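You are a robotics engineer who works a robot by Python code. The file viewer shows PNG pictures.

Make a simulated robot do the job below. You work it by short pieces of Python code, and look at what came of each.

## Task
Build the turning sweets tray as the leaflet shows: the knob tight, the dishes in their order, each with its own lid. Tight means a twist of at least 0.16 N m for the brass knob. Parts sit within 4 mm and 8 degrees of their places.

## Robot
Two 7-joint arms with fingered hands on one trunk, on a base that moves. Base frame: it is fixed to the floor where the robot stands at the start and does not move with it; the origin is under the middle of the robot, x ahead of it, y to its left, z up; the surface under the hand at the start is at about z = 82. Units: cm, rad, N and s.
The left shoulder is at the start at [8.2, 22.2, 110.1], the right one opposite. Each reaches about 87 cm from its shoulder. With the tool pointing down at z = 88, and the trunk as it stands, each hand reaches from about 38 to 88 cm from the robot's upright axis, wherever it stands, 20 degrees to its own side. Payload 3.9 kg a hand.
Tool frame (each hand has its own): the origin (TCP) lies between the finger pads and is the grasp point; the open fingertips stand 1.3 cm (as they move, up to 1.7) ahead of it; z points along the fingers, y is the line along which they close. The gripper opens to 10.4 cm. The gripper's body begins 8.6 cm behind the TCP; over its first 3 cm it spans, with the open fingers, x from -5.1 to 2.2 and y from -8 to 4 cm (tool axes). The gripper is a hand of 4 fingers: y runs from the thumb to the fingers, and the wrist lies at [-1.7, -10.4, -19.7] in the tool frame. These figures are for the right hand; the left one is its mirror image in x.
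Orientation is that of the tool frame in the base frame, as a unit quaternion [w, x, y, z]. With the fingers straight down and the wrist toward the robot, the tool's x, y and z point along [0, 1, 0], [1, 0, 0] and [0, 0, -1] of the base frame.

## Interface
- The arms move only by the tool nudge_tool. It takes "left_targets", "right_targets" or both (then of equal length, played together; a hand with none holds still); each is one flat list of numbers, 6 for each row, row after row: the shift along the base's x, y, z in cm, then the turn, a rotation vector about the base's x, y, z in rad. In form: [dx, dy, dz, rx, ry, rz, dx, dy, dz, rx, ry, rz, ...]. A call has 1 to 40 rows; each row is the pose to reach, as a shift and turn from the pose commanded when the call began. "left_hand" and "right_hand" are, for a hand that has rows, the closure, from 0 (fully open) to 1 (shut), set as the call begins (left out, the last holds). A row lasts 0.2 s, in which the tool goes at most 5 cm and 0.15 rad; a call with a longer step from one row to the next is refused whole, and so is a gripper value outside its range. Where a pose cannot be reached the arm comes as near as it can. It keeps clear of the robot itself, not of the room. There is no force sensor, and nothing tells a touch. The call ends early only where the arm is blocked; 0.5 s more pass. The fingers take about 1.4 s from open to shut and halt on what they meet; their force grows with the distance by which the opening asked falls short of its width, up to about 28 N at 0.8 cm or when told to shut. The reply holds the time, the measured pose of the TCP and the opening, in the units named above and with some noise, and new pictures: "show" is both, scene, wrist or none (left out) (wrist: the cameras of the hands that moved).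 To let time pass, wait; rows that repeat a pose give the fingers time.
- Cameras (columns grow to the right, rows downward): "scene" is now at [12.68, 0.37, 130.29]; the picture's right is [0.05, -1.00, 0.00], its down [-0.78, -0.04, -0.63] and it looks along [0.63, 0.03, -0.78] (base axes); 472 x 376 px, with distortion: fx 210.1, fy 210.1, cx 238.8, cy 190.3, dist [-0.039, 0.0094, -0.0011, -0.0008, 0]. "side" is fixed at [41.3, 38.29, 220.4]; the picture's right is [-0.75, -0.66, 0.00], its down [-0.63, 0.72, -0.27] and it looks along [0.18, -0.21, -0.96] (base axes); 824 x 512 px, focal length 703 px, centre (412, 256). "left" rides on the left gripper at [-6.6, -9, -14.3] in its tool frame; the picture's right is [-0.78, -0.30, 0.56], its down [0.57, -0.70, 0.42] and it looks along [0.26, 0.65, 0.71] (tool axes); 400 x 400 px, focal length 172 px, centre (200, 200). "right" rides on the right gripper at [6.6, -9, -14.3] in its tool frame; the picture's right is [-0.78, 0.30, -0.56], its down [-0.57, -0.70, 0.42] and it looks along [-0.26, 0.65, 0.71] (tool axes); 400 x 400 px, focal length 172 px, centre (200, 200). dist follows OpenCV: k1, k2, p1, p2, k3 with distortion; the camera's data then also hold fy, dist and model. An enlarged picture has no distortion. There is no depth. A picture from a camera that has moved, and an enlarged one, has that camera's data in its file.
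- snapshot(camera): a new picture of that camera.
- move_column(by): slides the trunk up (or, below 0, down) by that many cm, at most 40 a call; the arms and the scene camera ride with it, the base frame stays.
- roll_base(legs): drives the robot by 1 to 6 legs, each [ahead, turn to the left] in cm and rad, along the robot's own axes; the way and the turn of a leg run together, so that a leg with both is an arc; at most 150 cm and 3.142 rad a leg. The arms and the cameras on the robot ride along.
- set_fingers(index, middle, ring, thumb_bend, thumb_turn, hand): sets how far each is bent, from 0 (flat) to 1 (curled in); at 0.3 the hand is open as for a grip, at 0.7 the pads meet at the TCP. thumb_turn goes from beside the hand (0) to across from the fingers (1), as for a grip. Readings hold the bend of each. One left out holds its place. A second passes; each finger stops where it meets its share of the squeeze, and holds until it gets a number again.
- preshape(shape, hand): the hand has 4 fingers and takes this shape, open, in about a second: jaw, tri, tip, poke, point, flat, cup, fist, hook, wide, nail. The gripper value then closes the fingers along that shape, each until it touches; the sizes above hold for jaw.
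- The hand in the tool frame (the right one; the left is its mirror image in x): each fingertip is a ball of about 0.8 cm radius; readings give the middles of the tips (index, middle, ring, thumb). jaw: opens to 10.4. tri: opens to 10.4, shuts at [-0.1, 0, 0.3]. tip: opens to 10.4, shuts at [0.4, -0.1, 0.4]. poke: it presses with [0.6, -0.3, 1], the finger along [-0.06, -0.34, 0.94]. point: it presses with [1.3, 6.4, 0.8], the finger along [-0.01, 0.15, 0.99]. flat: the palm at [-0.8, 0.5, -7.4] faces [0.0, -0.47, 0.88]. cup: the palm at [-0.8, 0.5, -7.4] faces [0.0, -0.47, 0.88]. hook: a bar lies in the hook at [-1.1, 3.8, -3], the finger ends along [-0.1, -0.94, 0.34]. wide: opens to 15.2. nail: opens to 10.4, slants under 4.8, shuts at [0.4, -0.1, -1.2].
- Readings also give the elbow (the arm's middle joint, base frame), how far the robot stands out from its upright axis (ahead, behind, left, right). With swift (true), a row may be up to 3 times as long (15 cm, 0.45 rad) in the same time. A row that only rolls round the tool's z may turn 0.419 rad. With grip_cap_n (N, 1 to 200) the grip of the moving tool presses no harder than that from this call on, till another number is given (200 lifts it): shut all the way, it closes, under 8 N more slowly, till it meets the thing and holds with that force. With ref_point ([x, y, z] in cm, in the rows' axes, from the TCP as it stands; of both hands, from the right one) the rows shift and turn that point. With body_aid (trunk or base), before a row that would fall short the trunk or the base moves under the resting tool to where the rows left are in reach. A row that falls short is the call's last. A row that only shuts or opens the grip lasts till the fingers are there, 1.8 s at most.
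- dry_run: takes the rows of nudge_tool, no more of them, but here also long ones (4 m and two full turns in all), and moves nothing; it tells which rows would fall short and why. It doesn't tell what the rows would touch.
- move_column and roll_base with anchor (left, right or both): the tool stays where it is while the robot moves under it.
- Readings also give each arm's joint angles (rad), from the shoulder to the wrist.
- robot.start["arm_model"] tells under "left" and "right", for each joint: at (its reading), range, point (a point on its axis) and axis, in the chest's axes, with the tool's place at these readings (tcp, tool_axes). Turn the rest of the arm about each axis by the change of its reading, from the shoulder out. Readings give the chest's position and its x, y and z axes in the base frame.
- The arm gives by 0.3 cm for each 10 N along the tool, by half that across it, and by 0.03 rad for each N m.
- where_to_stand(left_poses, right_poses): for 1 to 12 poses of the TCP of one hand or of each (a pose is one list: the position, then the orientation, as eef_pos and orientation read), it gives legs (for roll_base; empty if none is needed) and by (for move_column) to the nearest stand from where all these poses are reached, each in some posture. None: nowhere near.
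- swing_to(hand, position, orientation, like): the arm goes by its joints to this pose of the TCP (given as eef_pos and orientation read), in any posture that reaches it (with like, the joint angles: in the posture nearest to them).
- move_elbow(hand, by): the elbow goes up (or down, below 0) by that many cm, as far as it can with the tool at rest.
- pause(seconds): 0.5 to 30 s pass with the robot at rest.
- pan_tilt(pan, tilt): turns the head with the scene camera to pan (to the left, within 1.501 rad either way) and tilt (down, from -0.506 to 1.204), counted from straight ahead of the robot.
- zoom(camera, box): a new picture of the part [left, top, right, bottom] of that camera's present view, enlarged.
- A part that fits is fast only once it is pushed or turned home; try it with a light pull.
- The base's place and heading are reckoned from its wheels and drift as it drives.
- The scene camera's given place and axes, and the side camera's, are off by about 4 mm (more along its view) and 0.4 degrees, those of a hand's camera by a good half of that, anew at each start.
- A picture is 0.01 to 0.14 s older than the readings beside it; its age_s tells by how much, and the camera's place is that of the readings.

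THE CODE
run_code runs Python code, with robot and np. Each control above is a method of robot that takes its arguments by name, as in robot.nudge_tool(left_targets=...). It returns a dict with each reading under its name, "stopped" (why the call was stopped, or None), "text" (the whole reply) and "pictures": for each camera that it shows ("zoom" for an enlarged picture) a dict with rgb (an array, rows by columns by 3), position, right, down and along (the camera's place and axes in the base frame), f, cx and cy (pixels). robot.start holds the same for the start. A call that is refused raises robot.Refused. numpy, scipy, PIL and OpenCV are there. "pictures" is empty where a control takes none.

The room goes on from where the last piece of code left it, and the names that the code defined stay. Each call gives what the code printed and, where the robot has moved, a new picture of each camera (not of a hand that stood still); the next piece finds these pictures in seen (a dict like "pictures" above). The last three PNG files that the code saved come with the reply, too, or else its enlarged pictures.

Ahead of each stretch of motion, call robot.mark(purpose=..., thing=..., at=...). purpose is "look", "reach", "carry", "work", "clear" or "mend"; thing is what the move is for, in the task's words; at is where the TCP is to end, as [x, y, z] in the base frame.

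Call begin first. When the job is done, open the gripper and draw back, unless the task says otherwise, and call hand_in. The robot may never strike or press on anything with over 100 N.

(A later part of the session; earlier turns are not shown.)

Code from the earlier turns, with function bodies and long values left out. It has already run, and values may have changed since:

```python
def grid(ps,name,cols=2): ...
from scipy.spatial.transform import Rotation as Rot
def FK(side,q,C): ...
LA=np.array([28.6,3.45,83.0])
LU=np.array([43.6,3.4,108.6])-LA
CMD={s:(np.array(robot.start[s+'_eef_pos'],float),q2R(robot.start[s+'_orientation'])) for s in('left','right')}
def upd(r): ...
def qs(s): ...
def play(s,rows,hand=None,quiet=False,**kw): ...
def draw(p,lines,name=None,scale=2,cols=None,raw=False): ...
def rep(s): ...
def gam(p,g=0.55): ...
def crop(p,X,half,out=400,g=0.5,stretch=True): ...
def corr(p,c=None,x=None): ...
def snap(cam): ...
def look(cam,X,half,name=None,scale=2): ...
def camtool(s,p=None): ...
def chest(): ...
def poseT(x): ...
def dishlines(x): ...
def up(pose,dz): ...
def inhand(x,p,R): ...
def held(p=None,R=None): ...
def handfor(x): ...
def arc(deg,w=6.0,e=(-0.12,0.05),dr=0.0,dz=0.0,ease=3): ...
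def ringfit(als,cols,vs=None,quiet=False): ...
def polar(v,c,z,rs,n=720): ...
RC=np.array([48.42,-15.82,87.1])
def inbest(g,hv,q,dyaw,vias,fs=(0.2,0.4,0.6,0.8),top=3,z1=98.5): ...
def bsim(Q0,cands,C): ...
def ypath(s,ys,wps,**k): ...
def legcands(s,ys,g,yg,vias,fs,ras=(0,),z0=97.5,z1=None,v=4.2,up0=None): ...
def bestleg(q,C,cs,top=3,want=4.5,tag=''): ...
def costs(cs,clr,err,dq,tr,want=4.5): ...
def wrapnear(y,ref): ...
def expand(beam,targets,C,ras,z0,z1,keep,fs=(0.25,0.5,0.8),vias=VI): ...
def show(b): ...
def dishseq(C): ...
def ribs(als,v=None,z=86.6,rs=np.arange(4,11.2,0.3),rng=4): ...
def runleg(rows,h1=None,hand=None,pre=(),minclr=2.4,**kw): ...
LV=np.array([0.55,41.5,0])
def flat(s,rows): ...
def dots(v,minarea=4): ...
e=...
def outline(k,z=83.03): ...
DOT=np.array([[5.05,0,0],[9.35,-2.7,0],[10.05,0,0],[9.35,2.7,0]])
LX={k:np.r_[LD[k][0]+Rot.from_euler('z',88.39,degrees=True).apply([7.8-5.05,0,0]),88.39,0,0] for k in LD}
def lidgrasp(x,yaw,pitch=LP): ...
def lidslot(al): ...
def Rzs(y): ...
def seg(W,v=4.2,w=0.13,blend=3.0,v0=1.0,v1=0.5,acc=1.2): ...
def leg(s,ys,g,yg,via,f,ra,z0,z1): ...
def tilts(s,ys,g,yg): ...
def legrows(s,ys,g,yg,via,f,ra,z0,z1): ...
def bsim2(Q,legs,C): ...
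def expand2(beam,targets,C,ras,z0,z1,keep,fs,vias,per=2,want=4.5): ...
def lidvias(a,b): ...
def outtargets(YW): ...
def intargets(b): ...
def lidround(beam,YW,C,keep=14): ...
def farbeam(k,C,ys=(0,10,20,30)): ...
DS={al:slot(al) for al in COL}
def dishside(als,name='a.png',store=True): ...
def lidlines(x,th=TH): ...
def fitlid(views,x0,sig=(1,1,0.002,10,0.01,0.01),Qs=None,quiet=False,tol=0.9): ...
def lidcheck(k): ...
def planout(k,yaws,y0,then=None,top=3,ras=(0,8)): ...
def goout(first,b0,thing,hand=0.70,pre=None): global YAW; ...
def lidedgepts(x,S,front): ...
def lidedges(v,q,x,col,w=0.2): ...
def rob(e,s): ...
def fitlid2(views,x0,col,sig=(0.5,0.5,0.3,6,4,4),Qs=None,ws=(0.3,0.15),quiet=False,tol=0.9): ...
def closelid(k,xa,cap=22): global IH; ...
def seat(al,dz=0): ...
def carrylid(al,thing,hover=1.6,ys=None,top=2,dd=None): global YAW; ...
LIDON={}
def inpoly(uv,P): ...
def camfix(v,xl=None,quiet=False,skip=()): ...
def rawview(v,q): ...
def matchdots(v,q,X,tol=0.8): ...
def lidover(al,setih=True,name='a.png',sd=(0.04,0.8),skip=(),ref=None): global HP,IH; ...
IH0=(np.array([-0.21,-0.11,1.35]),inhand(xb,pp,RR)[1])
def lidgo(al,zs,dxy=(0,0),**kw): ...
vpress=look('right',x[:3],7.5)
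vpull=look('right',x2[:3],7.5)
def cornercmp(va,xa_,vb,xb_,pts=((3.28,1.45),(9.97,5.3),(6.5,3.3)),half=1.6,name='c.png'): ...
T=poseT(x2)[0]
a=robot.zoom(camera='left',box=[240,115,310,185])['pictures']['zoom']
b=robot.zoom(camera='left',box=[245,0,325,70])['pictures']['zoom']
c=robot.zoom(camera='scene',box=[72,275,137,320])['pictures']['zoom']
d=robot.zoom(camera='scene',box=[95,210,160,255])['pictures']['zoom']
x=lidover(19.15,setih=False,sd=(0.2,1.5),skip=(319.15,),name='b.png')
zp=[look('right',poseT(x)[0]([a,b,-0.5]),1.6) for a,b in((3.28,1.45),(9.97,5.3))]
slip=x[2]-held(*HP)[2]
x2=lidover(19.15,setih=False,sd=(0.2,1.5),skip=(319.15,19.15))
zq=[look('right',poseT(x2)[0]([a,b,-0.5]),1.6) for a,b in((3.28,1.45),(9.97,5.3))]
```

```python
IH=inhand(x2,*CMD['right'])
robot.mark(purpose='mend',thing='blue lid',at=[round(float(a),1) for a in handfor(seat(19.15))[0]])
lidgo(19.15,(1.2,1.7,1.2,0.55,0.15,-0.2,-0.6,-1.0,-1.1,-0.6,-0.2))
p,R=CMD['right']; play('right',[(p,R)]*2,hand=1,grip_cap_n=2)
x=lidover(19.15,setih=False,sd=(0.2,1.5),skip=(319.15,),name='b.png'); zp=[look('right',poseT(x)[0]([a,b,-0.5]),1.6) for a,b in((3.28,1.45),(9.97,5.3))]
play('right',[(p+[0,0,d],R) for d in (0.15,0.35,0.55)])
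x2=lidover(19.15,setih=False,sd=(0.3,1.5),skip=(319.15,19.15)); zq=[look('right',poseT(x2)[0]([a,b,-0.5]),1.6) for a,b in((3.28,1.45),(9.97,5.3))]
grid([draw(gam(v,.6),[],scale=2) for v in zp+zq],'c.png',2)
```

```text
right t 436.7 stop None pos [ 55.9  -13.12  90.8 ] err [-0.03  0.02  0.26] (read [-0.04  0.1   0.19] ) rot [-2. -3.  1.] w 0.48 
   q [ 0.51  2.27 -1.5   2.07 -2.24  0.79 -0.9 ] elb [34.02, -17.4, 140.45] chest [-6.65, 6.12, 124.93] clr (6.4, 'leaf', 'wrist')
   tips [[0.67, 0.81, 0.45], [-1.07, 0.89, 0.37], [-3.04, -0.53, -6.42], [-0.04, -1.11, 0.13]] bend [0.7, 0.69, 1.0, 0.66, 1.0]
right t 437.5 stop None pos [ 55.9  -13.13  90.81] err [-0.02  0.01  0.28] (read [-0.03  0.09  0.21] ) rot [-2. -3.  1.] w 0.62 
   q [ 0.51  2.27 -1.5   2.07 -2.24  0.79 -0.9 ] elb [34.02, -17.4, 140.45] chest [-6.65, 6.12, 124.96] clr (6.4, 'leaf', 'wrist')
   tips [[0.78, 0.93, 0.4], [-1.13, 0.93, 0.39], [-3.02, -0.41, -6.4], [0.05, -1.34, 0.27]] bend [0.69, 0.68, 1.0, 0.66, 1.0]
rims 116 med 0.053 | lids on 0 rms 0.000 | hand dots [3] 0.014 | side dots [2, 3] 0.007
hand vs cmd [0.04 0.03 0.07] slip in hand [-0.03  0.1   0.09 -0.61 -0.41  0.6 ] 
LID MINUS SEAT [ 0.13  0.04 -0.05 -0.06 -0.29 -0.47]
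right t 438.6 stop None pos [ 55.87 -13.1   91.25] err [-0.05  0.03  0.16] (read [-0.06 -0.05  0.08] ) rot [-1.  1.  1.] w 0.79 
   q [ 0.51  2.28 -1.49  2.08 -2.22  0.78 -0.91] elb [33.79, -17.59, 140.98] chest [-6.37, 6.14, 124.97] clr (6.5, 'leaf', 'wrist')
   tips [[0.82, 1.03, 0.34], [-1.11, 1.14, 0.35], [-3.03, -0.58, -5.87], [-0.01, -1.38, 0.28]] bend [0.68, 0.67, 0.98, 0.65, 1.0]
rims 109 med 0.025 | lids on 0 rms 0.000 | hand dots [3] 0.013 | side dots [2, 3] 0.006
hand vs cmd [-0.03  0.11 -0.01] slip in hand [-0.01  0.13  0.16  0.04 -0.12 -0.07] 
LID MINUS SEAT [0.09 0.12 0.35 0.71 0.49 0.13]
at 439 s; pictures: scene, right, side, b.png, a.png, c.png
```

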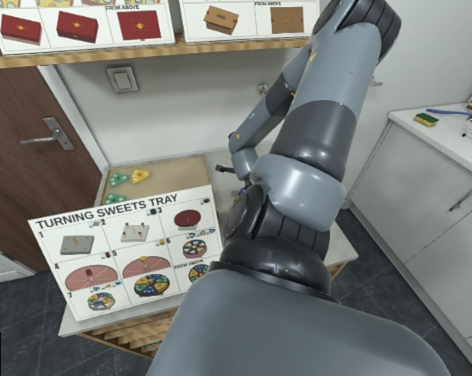

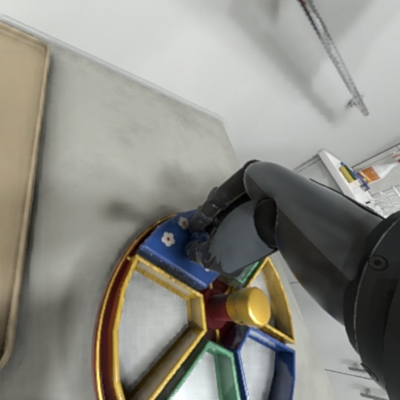

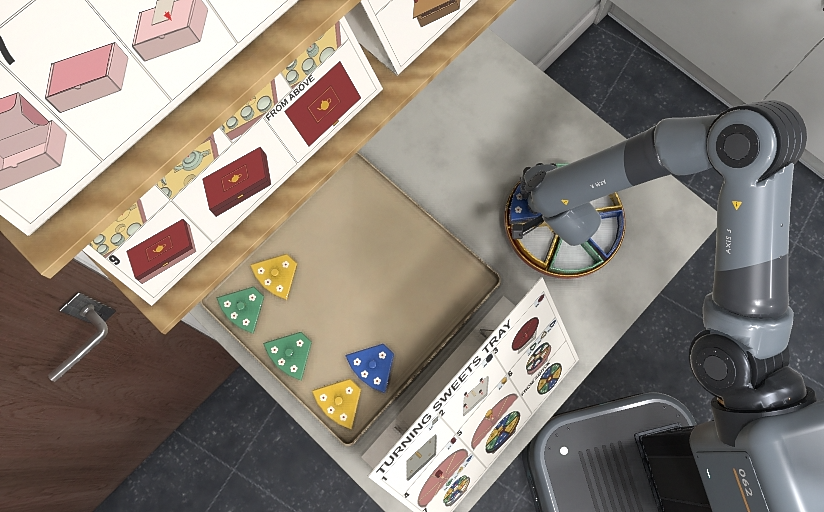

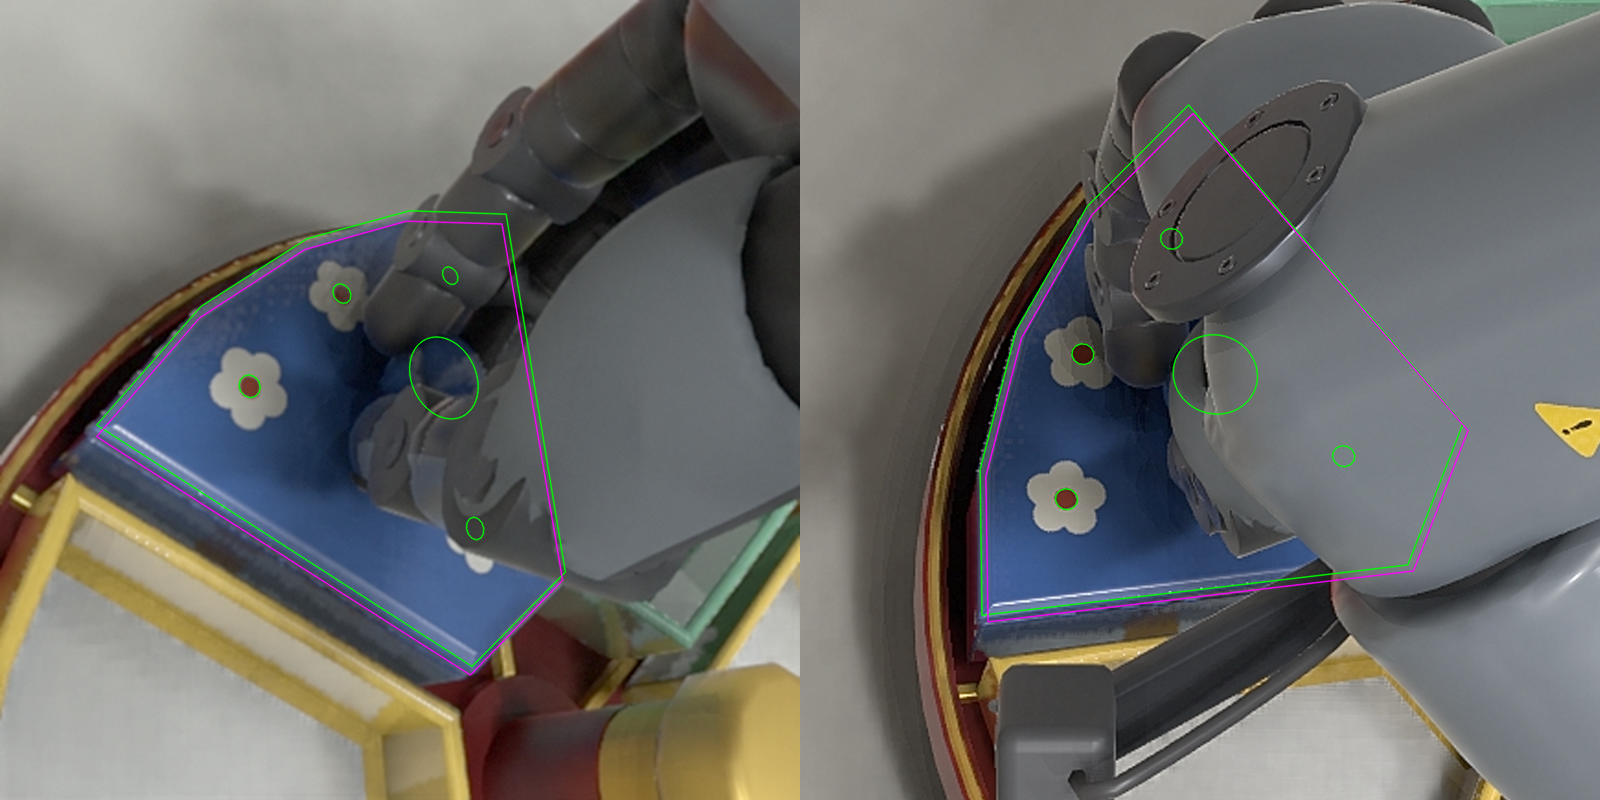

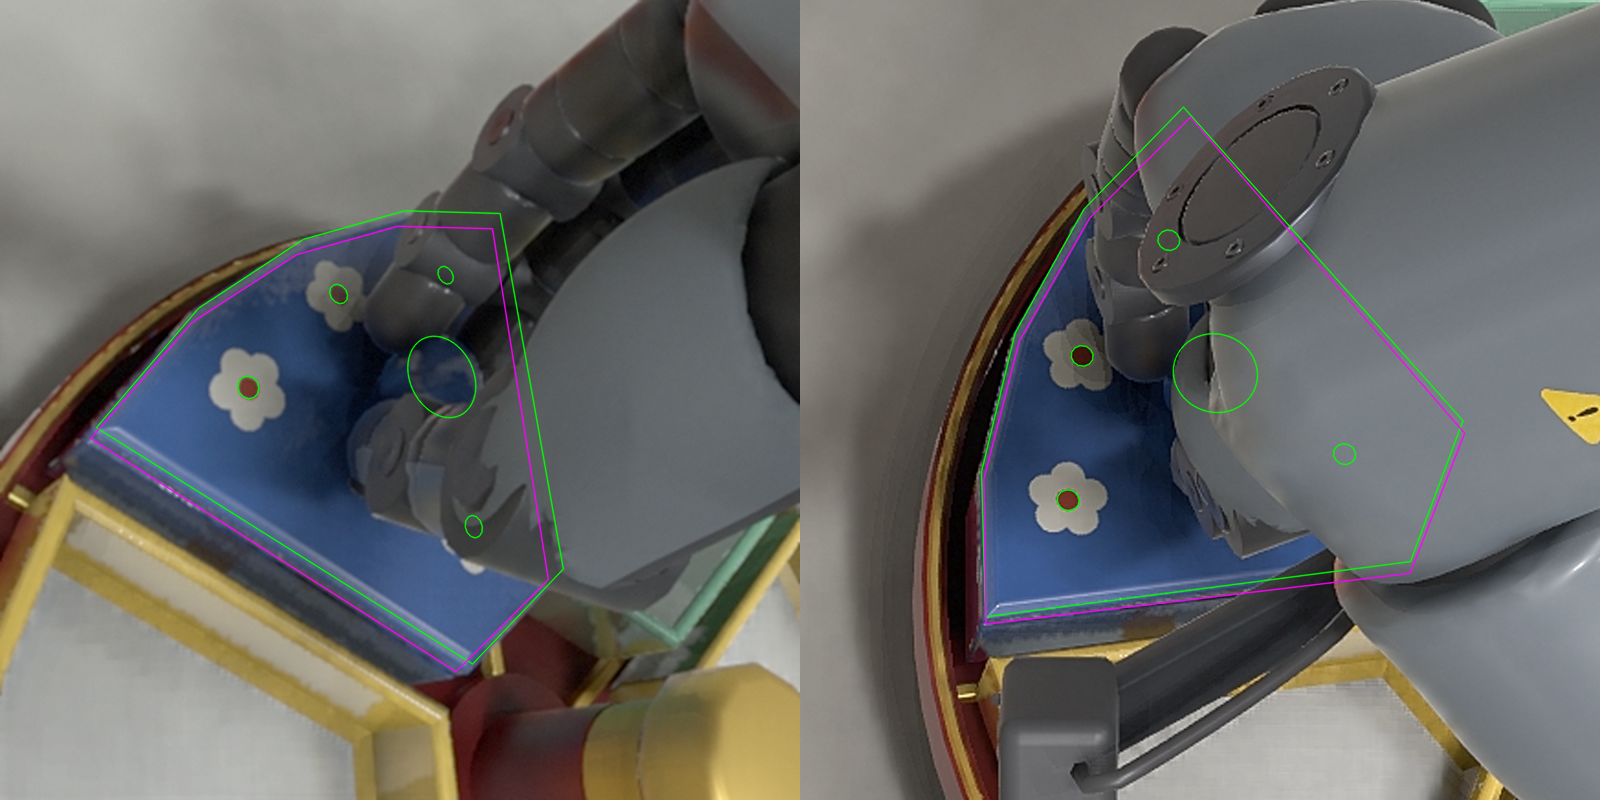

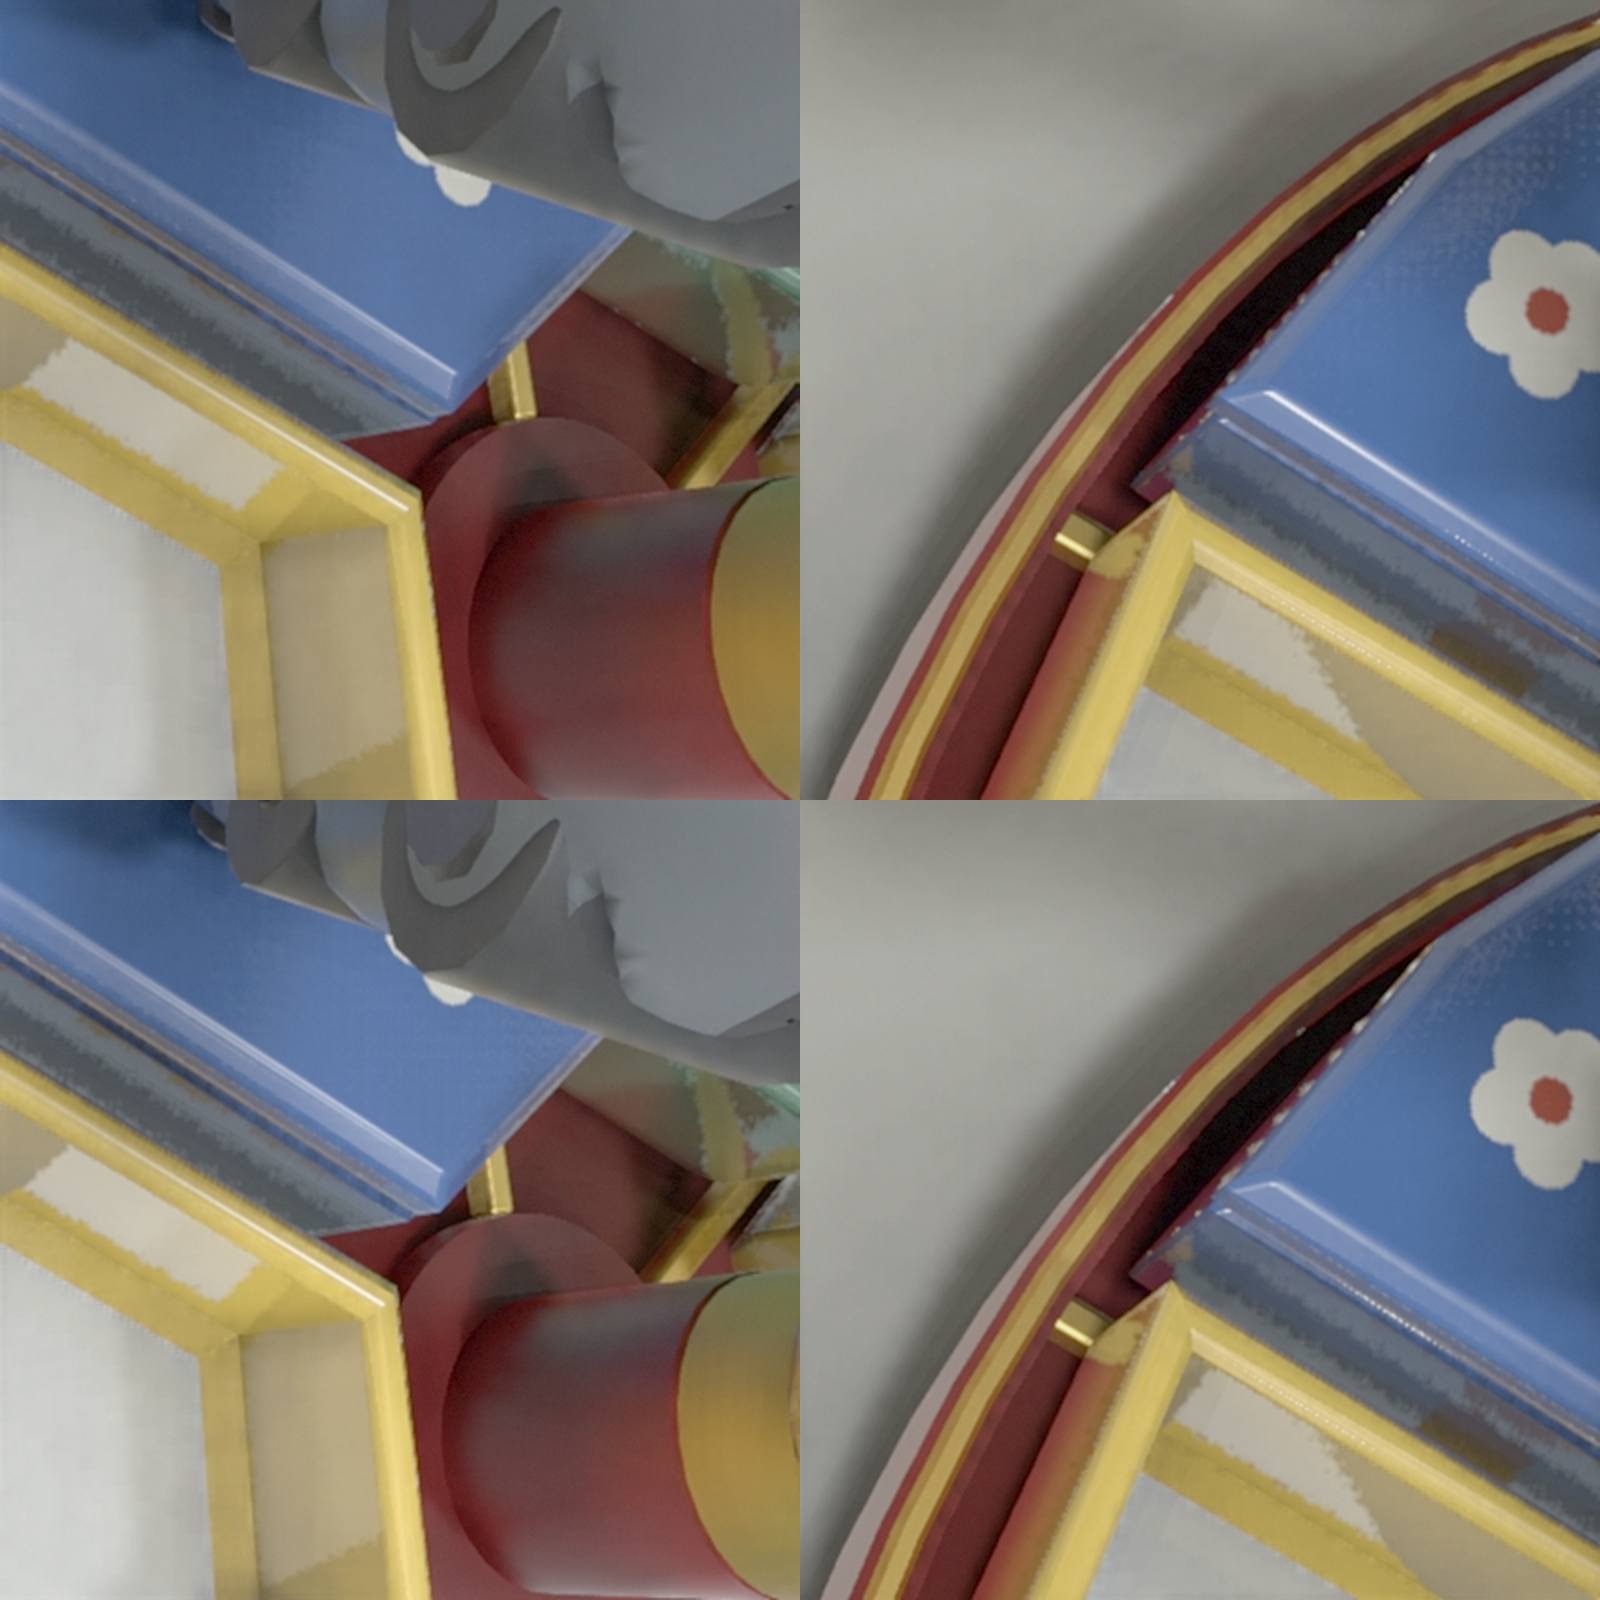

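```python
IH=inhand(x2,*CMD['right'])
robot.mark(purpose='work',thing='blue lid',at=[round(float(a),1) for a in handfor(seat(19.15))[0]])
lidgo(19.15,(0.3,0.05,-0.25,-0.6,-0.6,-0.25),dxy=(0.05,0.02),hand=1,grip_cap_n=14)
x=lidover(19.15,setih=False,sd=(0.2,1.5),skip=(319.15,)); LIDON[19.15]=x
YW1={'Gm':(15,30,45,60),'Bn':(65,85,105,125),'Yn':(75,90,105)}
B0=[dict(q=qs('right'),s=up(CMD['right'],0.9),y=YAW,cost=0,log=[],done=(19.15,))]; C1=chest(); BB=B0
for r_ in range(3): BB=lidround(BB,YW1,C1,keep=16)
for b in BB[:5]: show(b)
```

```text
right t 440.1 stop None pos [ 55.88 -13.2   90.73] err [-0.01  0.03  0.25] (read [0.01 0.06 0.43] ) rot [-1. -4.  1.] w 0.66 
   q [ 0.5   2.27 -1.49  2.08 -2.24  0.8  -0.88] elb [34.09, -17.18, 140.44] chest [-6.42, 6.19, 124.96] clr (6.3, 'leaf', 'wrist')
   tips [[0.76, 0.91, 0.48], [-1.08, 0.96, 0.39], [-3.08, -0.52, -6.44], [0.02, -1.3, 0.21]] bend [0.69, 0.69, 1.0, 0.66, 1.0]
rims 113 med 0.053 | lids on 0 rms 0.000 | hand dots [3] 0.012 | side dots [2, 3] 0.007
hand vs cmd [0.01 0.03 0.11] slip in hand [ 0.01  0.1   0.04 -0.29 -0.17  0.83] 
LID MINUS SEAT [ 0.08 -0.03 -0.01 -0.97 -0.36 -0.49]
cost 8.7
    Yn 105 ((64, 10, 96), 0.6, 0) 36 clr 4.8 err 0.01 dq 0.14
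    79.15 96 ((60, 2, 97), 0.4, 0) 20 clr 5.6 err 0.00 dq 0.13
    Gm 45 ((np.float64(69.94902089407341), 10, 96), 0.3, 0) 21 clr 5.9 err 0.00 dq 0.24
    139.15 96 ((np.float64(69.94902089407341), 10, 96), 0.7, 0) 23 clr 7.2 err 0.02 dq 0.20
    Bn 105 ((64, 10, 96), 0.9, 0) 20 clr 6.0 err 0.00 dq 0.20
    199.15 216 ((64, 10, 96), 0.4, 0) 23 clr 6.6 err 0.00 dq 0.15
cost 8.9
    Yn 105 ((64, 10, 96), 0.6, 0) 36 clr 4.8 err 0.01 dq 0.14
    79.15 96 ((60, 2, 97), 0.4, 0) 20 clr 5.6 err 0.00 dq 0.13
    Gm 45 ((np.float64(69.94902089407341), 10, 96), 0.3, 0) 21 clr 5.9 err 0.00 dq 0.24
    139.15 96 ((np.float64(69.94902089407341), 10, 96), 0.7, 0) 23 clr 7.2 err 0.02 dq 0.20
    Bn 85 ((64, 10, 96), 0.3, 0) 20 clr 5.6 err 0.00 dq 0.18
    199.15 196 ((66, -8, 97), 0.4, 0) 26 clr 5.7 err 0.00 dq 0.21
cost 9.2
    Yn 105 ((64, 10, 96), 0.6, 0) 36 clr 4.8 err 0.01 dq 0.14
    79.15 96 ((60, 2, 97), 0.4, 0) 20 clr 5.6 err 0.00 dq 0.13
    Bn 105 ((60, 2, 97), 0.6, 0) 18 clr 6.7 err 0.00 dq 0.12
    199.15 216 ((64, 10, 96), 0.4, 0) 23 clr 7.2 err 0.00 dq 0.15
    Gm 375 ((np.float64(70.02127847434265), 10, 96), 0.3, 0) 32 clr 4.4 err 0.00 dq 0.17
    319.15 246 ((66, -8, 97), 0.7, 0) 25 clr 5.1 err 0.00 dq 0.20
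cost 9.3
    Gm 375 ((np.float64(70.02127847434265), 10, 96), 0.3, 8) 27 clr 5.6 err 0.01 dq 0.14
    319.15 246 ((np.float64(70.02127847434265), 10, 96), 0.4, 0) 25 clr 7.7 err 0.00 dq 0.21
    Bn 125 ((60, 2, 97), 0.6, 0) 24 clr 7.3 err 0.00 dq 0.13
    199.15 236 ((64, 10, 96), 0.4, 0) 23 clr 6.9 err 0.00 dq 0.16
    Yn 105 ((60, 2, 97), 0.6, 0) 27 clr 4.8 err 0.00 dq 0.13
    79.15 96 ((60, 2, 97), 0.4, 0) 20 clr 5.7 err 0.00 dq 0.13
cost 10.0
    Gm 375 ((np.float64(70.02127847434265), 10, 96), 0.3, 8) 27 clr 5.6 err 0.01 dq 0.14
    319.15 246 ((np.float64(70.02127847434265), 10, 96), 0.4, 0) 25 clr 7.7 err 0.00 dq 0.21
    Bn 125 ((60, 2, 97), 0.6, 0) 24 clr 7.3 err 0.00 dq 0.13
    199.15 236 ((64, 10, 96), 0.4, 0) 23 clr 6.9 err 0.00 dq 0.16
    Yn 105 ((60, 2, 97), 0.6, 0) 27 clr 4.8 err 0.00 dq 0.13
    259.15 276 ((60, 2, 97), 0.4, 0) 31 clr 5.7 err 0.00 dq 0.14
at 440 s; pictures: scene, right, side, a.png
```

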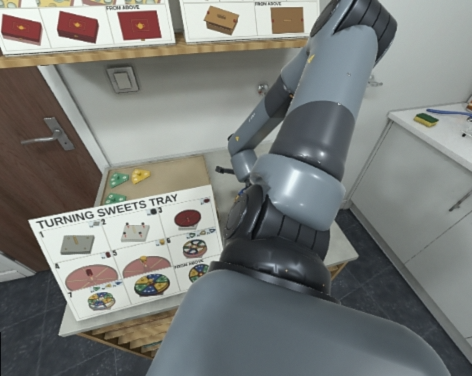

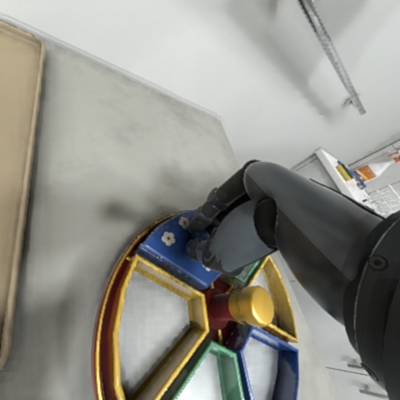

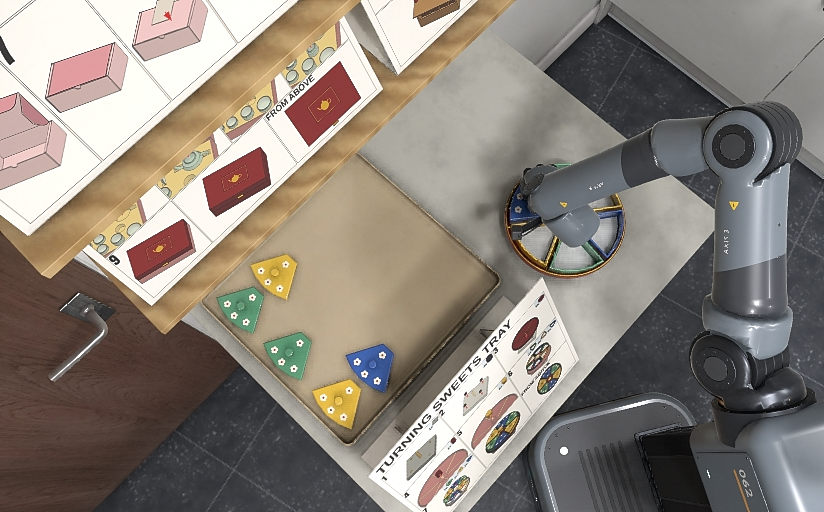

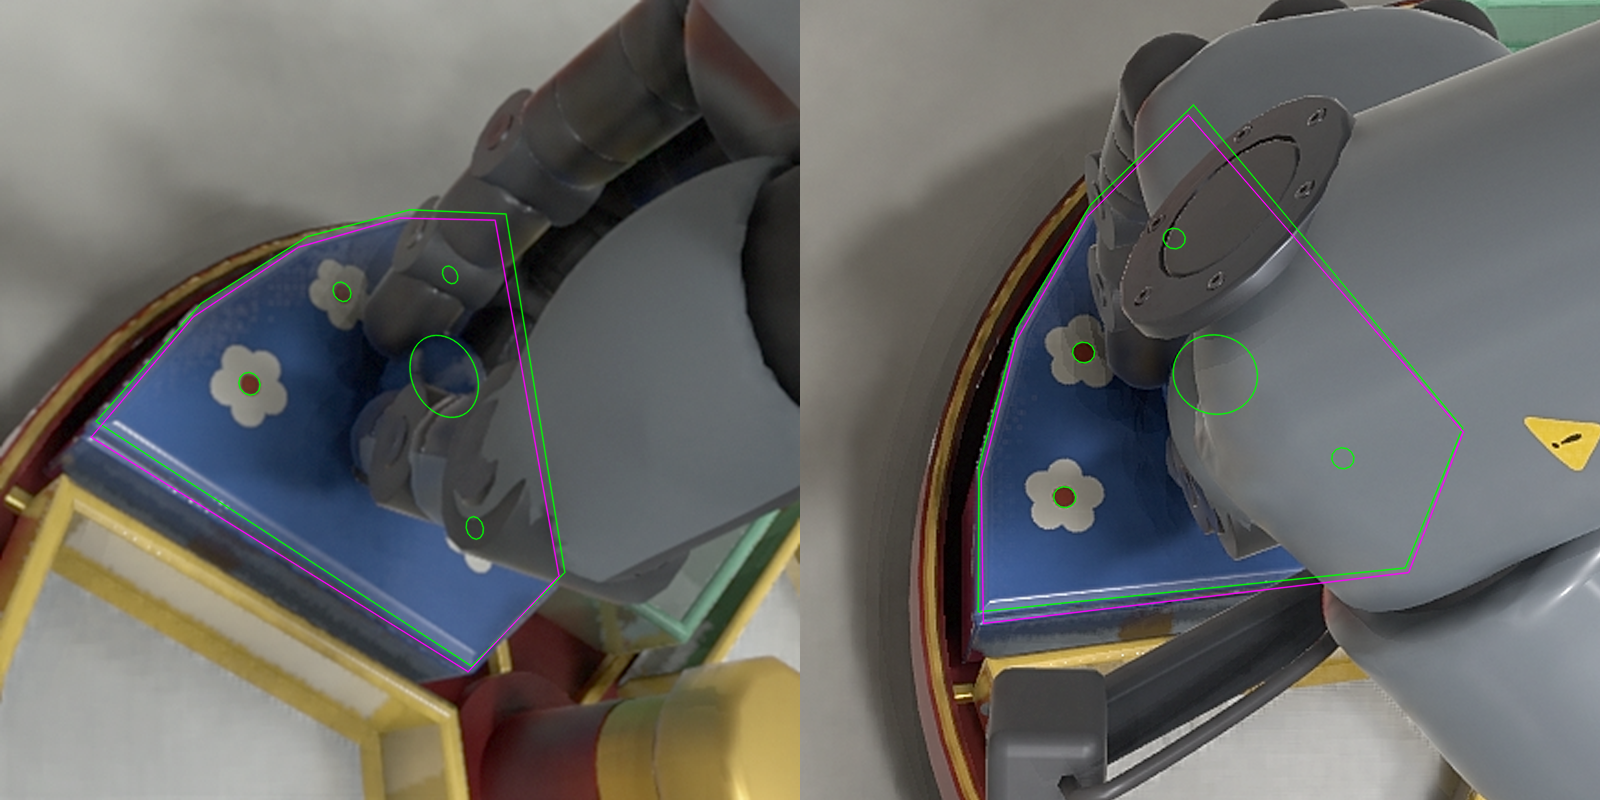

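```python
def closelid(k,xa,cap=22):
    global IH,IH0
    p,R=CMD['right']; play('right',[(p,R)]*2,hand=1,grip_cap_n=cap)
    v=look('right',xa[:3],7.5); xb=fitlid2([v],xa,k[0],sig=(0.5,0.5,0.1,6,1.5,1.5)); IH=IH0=inhand(xb,*camtool('right',v)); print('moved by',(xb-xa).round(2),'in hand',IH[0])
    draw(gam(v,.75),lidlines(xb),'a.png',scale=2); return xb
def lidsside(name='b.png'):
    vs=look('side',RC,14); L=[]
    for al in DS:
        if al in LIDON:
            v=look('side',DS[al][:3],7.5); n=len(matchdots(v,corr(v),poseT(seat(al))[0](DOT))[0])
            if n>=2: LIDON[al]=fitlid([v],seat(al),quiet=True); d=LIDON[al]-lidslot(al); e=Rot.from_euler('z',-al,degrees=True).apply(np.r_[d[:2],0]); print('lid',al,'dots',n,'vs ideal: radial %.2f tangential %.2f turn %.1f'%(e[0],e[1],(d[3]+180)%360-180),'vs dish',(LIDON[al]-seat(al))[:2].round(2))
            L+=lidlines(LIDON[al])
        else: L+=dishlines(DS[al])[:1]
    draw(crop(vs,RC,13,1000,.8,False),L,name,scale=1)
pre=[(CMD['right'][0]+[0,0,z],CMD['right'][1]) for z in(0.15,0.3,0.9)]
LX['Yn']=fitlid([look('side',LX['Yn'][:3],7)],LX['Yn'])
first,b0=planout('Yn',(95,105),YAW,then=79.15,ras=(0,))
assert first['cost']<3
goout(first,b0,'yellow lid',pre=pre); xa,dk=lidcheck('Yn'); lidsside()
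```

```text
lid [58.58 40.43 83.2  88.37  0.   -0.  ] dots [[0, 1, 2, 3]] rms 0.001
cost 3.3
    Yn 105 ((64, 10, 96), 0.6, 0) 36 clr 4.8 err 0.01 dq 0.14
    79.15 96 ((60, 2, 97), 0.4, 0) 20 clr 5.6 err 0.00 dq 0.13
cost 3.4
    Yn 95 ((60, 2, 97), 0.6, 0) 38 clr 5.3 err 0.01 dq 0.13
    79.15 86 ((60, 2, 97), 0.15, 0) 20 clr 6.2 err 0.01 dq 0.13
cost 45.7
    Yn 455 ((66, -8, 97), 0.3, 0) 26 clr 3.4 err 0.69 dq 0.24
    79.15 446 ((60, 2, 97), 0.15, 0) 20 clr 7.6 err 2.17 dq 1.46
39 {'clr': 4.8, 'k': 38, 'what': ('leaf', 'elb'), 'err': 0.03, 'dq': 0.14, 'elb': [45.0, 5.0, 119.0]} [ 1.02  1.05 -1.67  0.89 -0.31  0.69  1.57] every row is in reach right fingertips a
right t 448.3 stop None pos [58.42 40.23 84.66] err [ 0.   -0.09  0.11] (read [ 0.05 -0.03  0.14] ) rot [ 7. -4. -4.] w 3.12 
   q [ 0.74  0.93 -0.94  0.77 -1.01  0.88  1.77] elb [42.8, 3.9, 113.66] chest [-6.5, 6.03, 125.12] clr (-0.8, 'leaf', 'elb')
   tips [[0.87, 2.34, 0.38], [-1.15, 2.3, 0.39], [-3.02, -0.8, -5.37], [0.02, -2.5, 0.22]] bend [0.58, 0.58, 0.95, 0.57, 1.0]
lid [58.41 40.29 83.2  88.55 -0.   -0.  ] dots [[0, 2, 3]] rms 0.001
knob minus grip centre (tool axes) [ 0.18 -0.01  0.11]
lid 19.15 dots 4 vs ideal: radial -0.10 tangential -0.18 turn -1.8 vs dish [ 0.03 -0.09]
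at 448 s; pictures: scene, right, side, a.png, b.png
```

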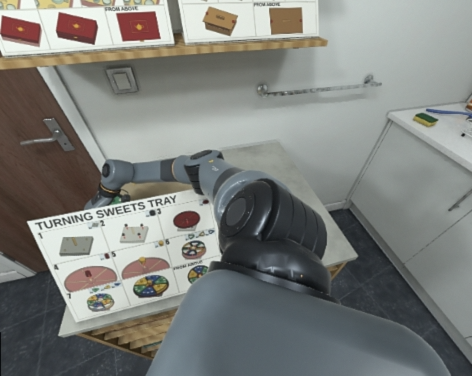

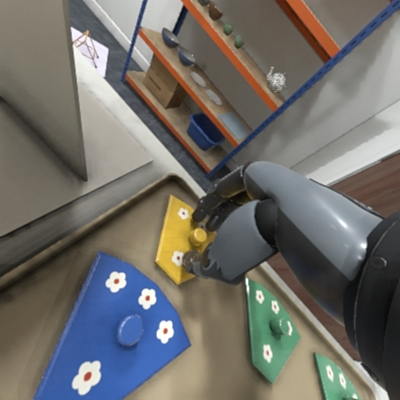

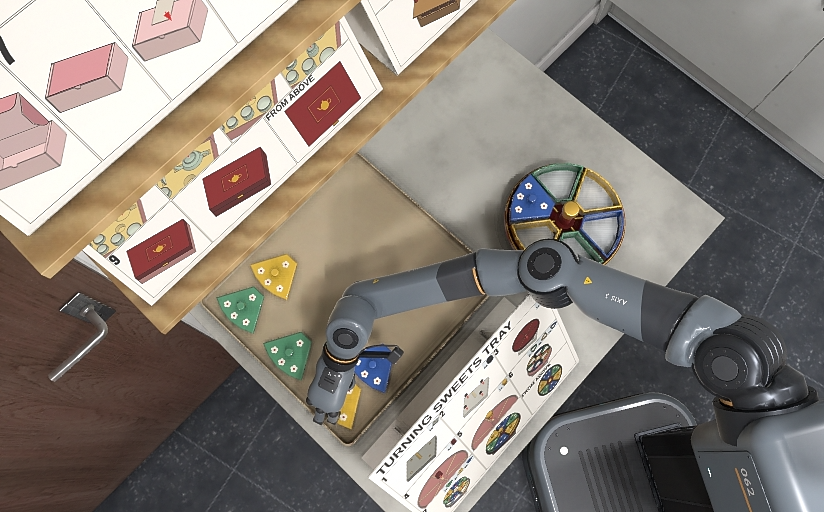

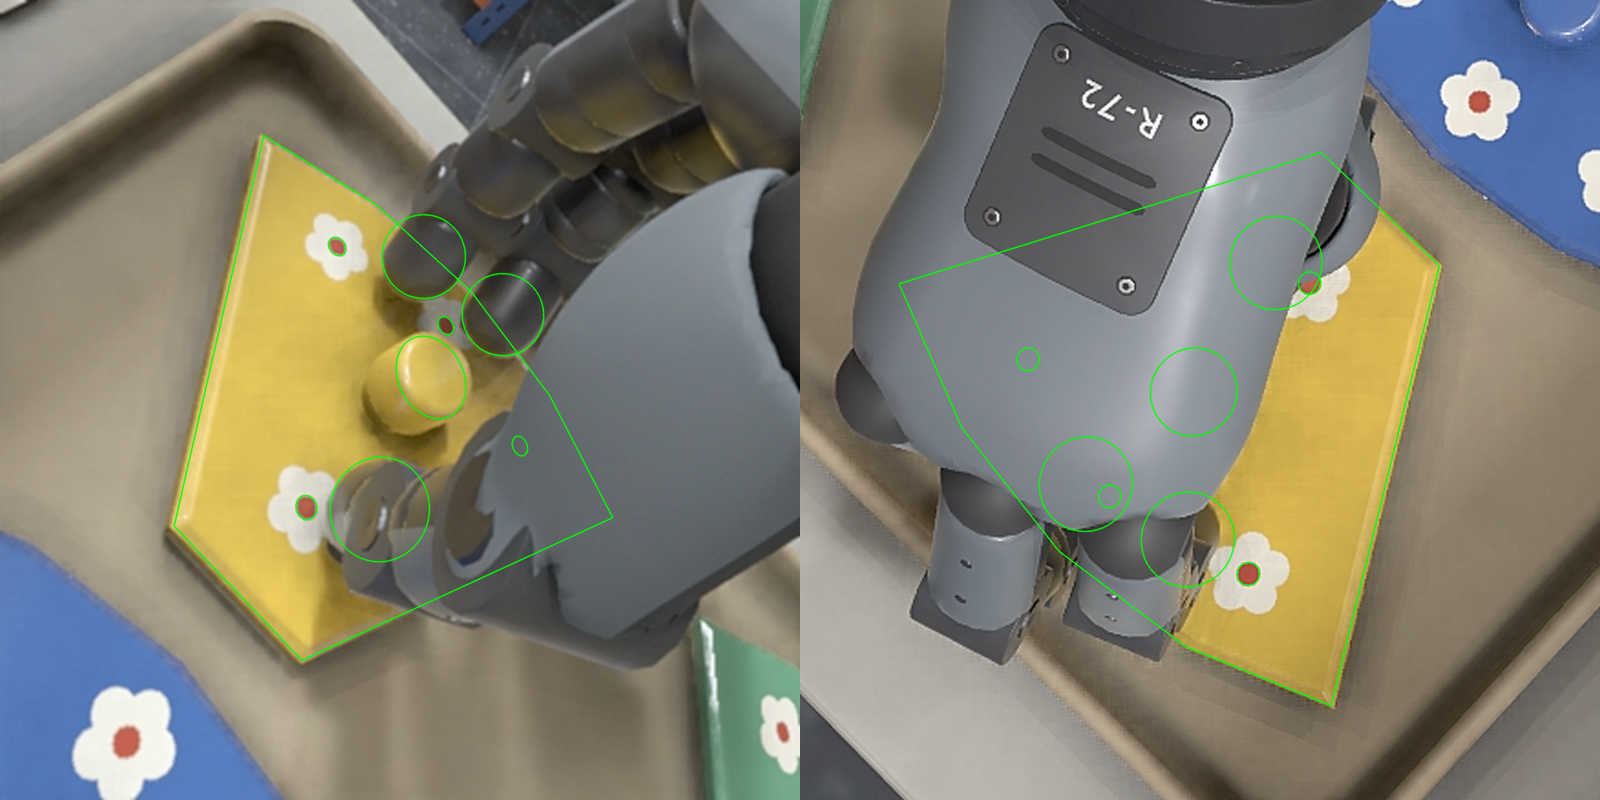

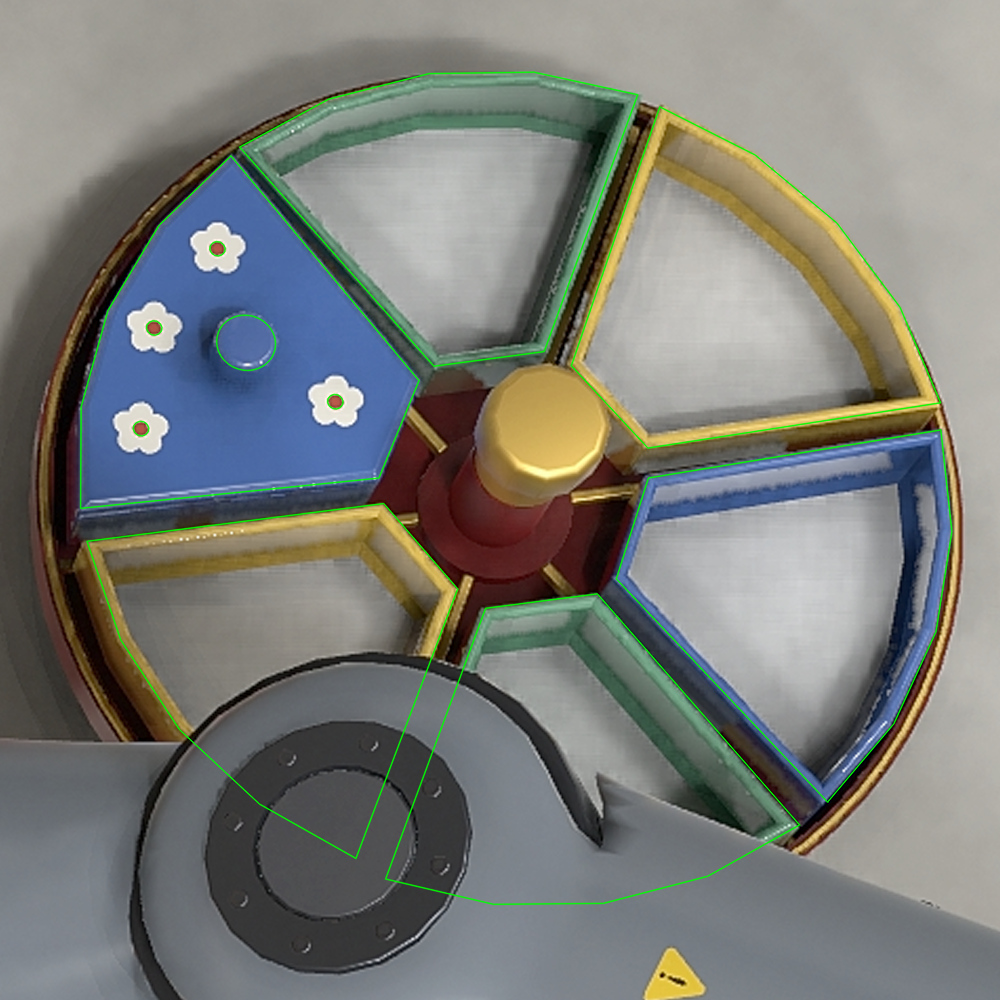

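```python
corner=np.array([43.6,3.4,108.6]); ims=[]
top=np.array([LA+LU,LA+LU+LV]); outl=np.array([LA,LA+LU,LA+LU+LV,LA+LV,LA])
for cam,h in (('left',14),('scene',14),('side',14)):
    try:
        v=look(cam,corner+[0,4,2],h); ims.append(draw(crop(v,corner+[0,4,2],h,640,.8,False),[outl],scale=1))
    except Exception as e: print(cam,e)
grid(ims,'a.png',3)
v=snap('side'); draw(v,[outl],'b.png',scale=2); f=FK('right',qs('right'),chest()); print(f['P'][3],f['A'][3])
```

```text
[ 42.9    3.57 113.77] [0.39 0.17 0.91]
at 448 s; pictures: a.png, b.png
```

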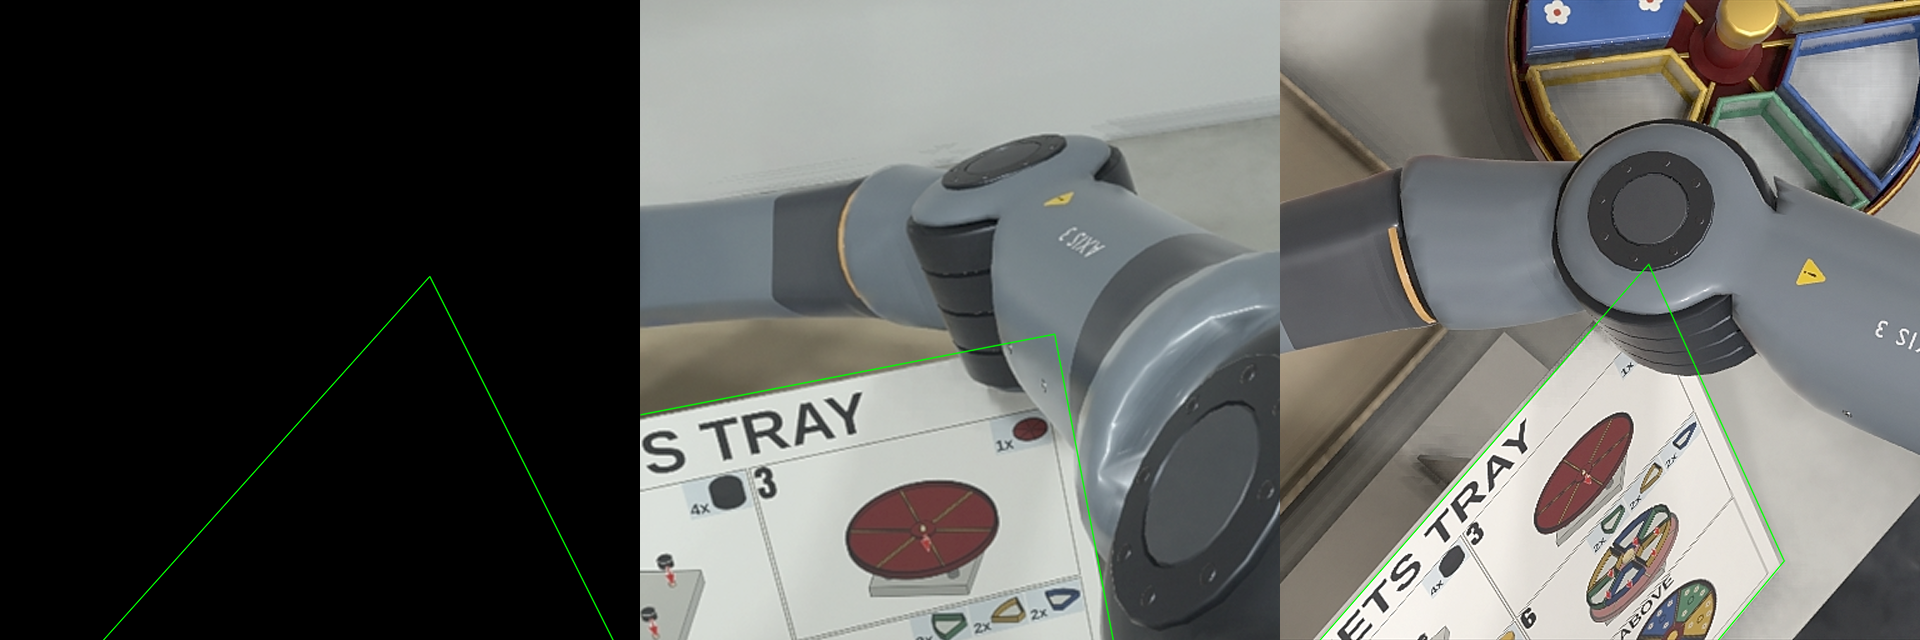

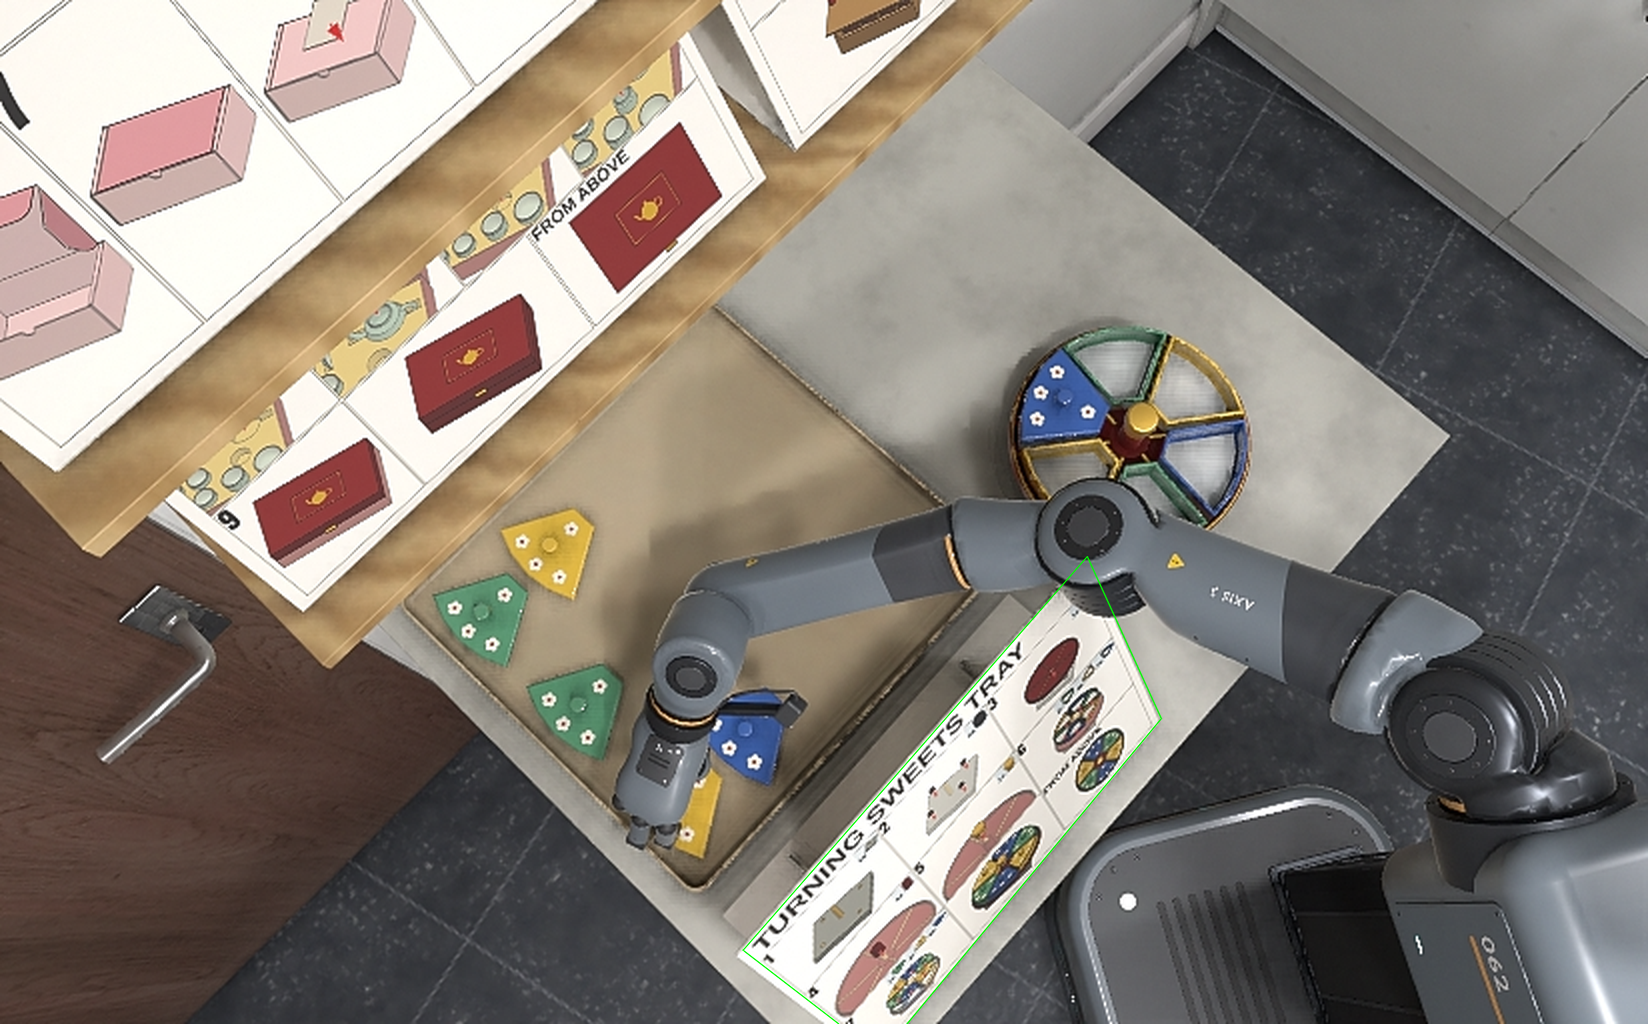

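```python
robot.mark(purpose='mend',thing='elbow clear of the leaflet',at=[round(float(a),1) for a in CMD['right'][0]])
r=upd(robot.move_elbow(hand='right',by=6.0)); print(r['stopped']); rep('right')
xa,dk=lidcheck('Yn'); v=snap('side'); draw(v,[outl],'b.png',scale=1); dishside([259.15,319.15,199.15],'c.png')
```

```text
None
right t 449.7 stop None pos [58.23 40.35 84.73] err [-0.19  0.03  0.19] (read [-0.06 -0.06  0.14] ) rot [ 1. -0. -2.] w 2.86 
   q [ 1.02  1.05 -1.66  0.89 -0.33  0.69  1.57] elb [44.67, 5.09, 119.21] chest [-6.49, 6.07, 124.82] clr (4.7, 'leaf', 'elb')
   tips [[0.87, 2.34, 0.38], [-1.15, 2.3, 0.39], [-3.02, -0.8, -5.37], [-0.01, -2.23, 0.31]] bend [0.58, 0.58, 0.95, 0.6, 1.0]
lid [58.36 40.29 83.28 88.57  0.   -0.  ] dots [[0, 2, 3]] rms 0.001
knob minus grip centre (tool axes) [ 0.07 -0.16  0.1 ]
dish Y [ 46.98 -23.43  88.92 259.61  -0.     0.  ] n [60] med 0.011 
    259.15 off radial -0.06 tangential 0.02 turn 0.5
dish G [ 54.23 -20.95  88.92 318.73  -0.     0.  ] n [63] med 0.036 
    319.15 off radial -0.05 tangential -0.08 turn -0.4
dish B [ 41.1  -18.34  88.92 200.91  -0.    -0.  ] n [63] med 0.031 
    199.15 off radial -0.06 tangential -0.02 turn 1.8
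at 450 s; pictures: scene, side, a.png, b.png, c.png
```

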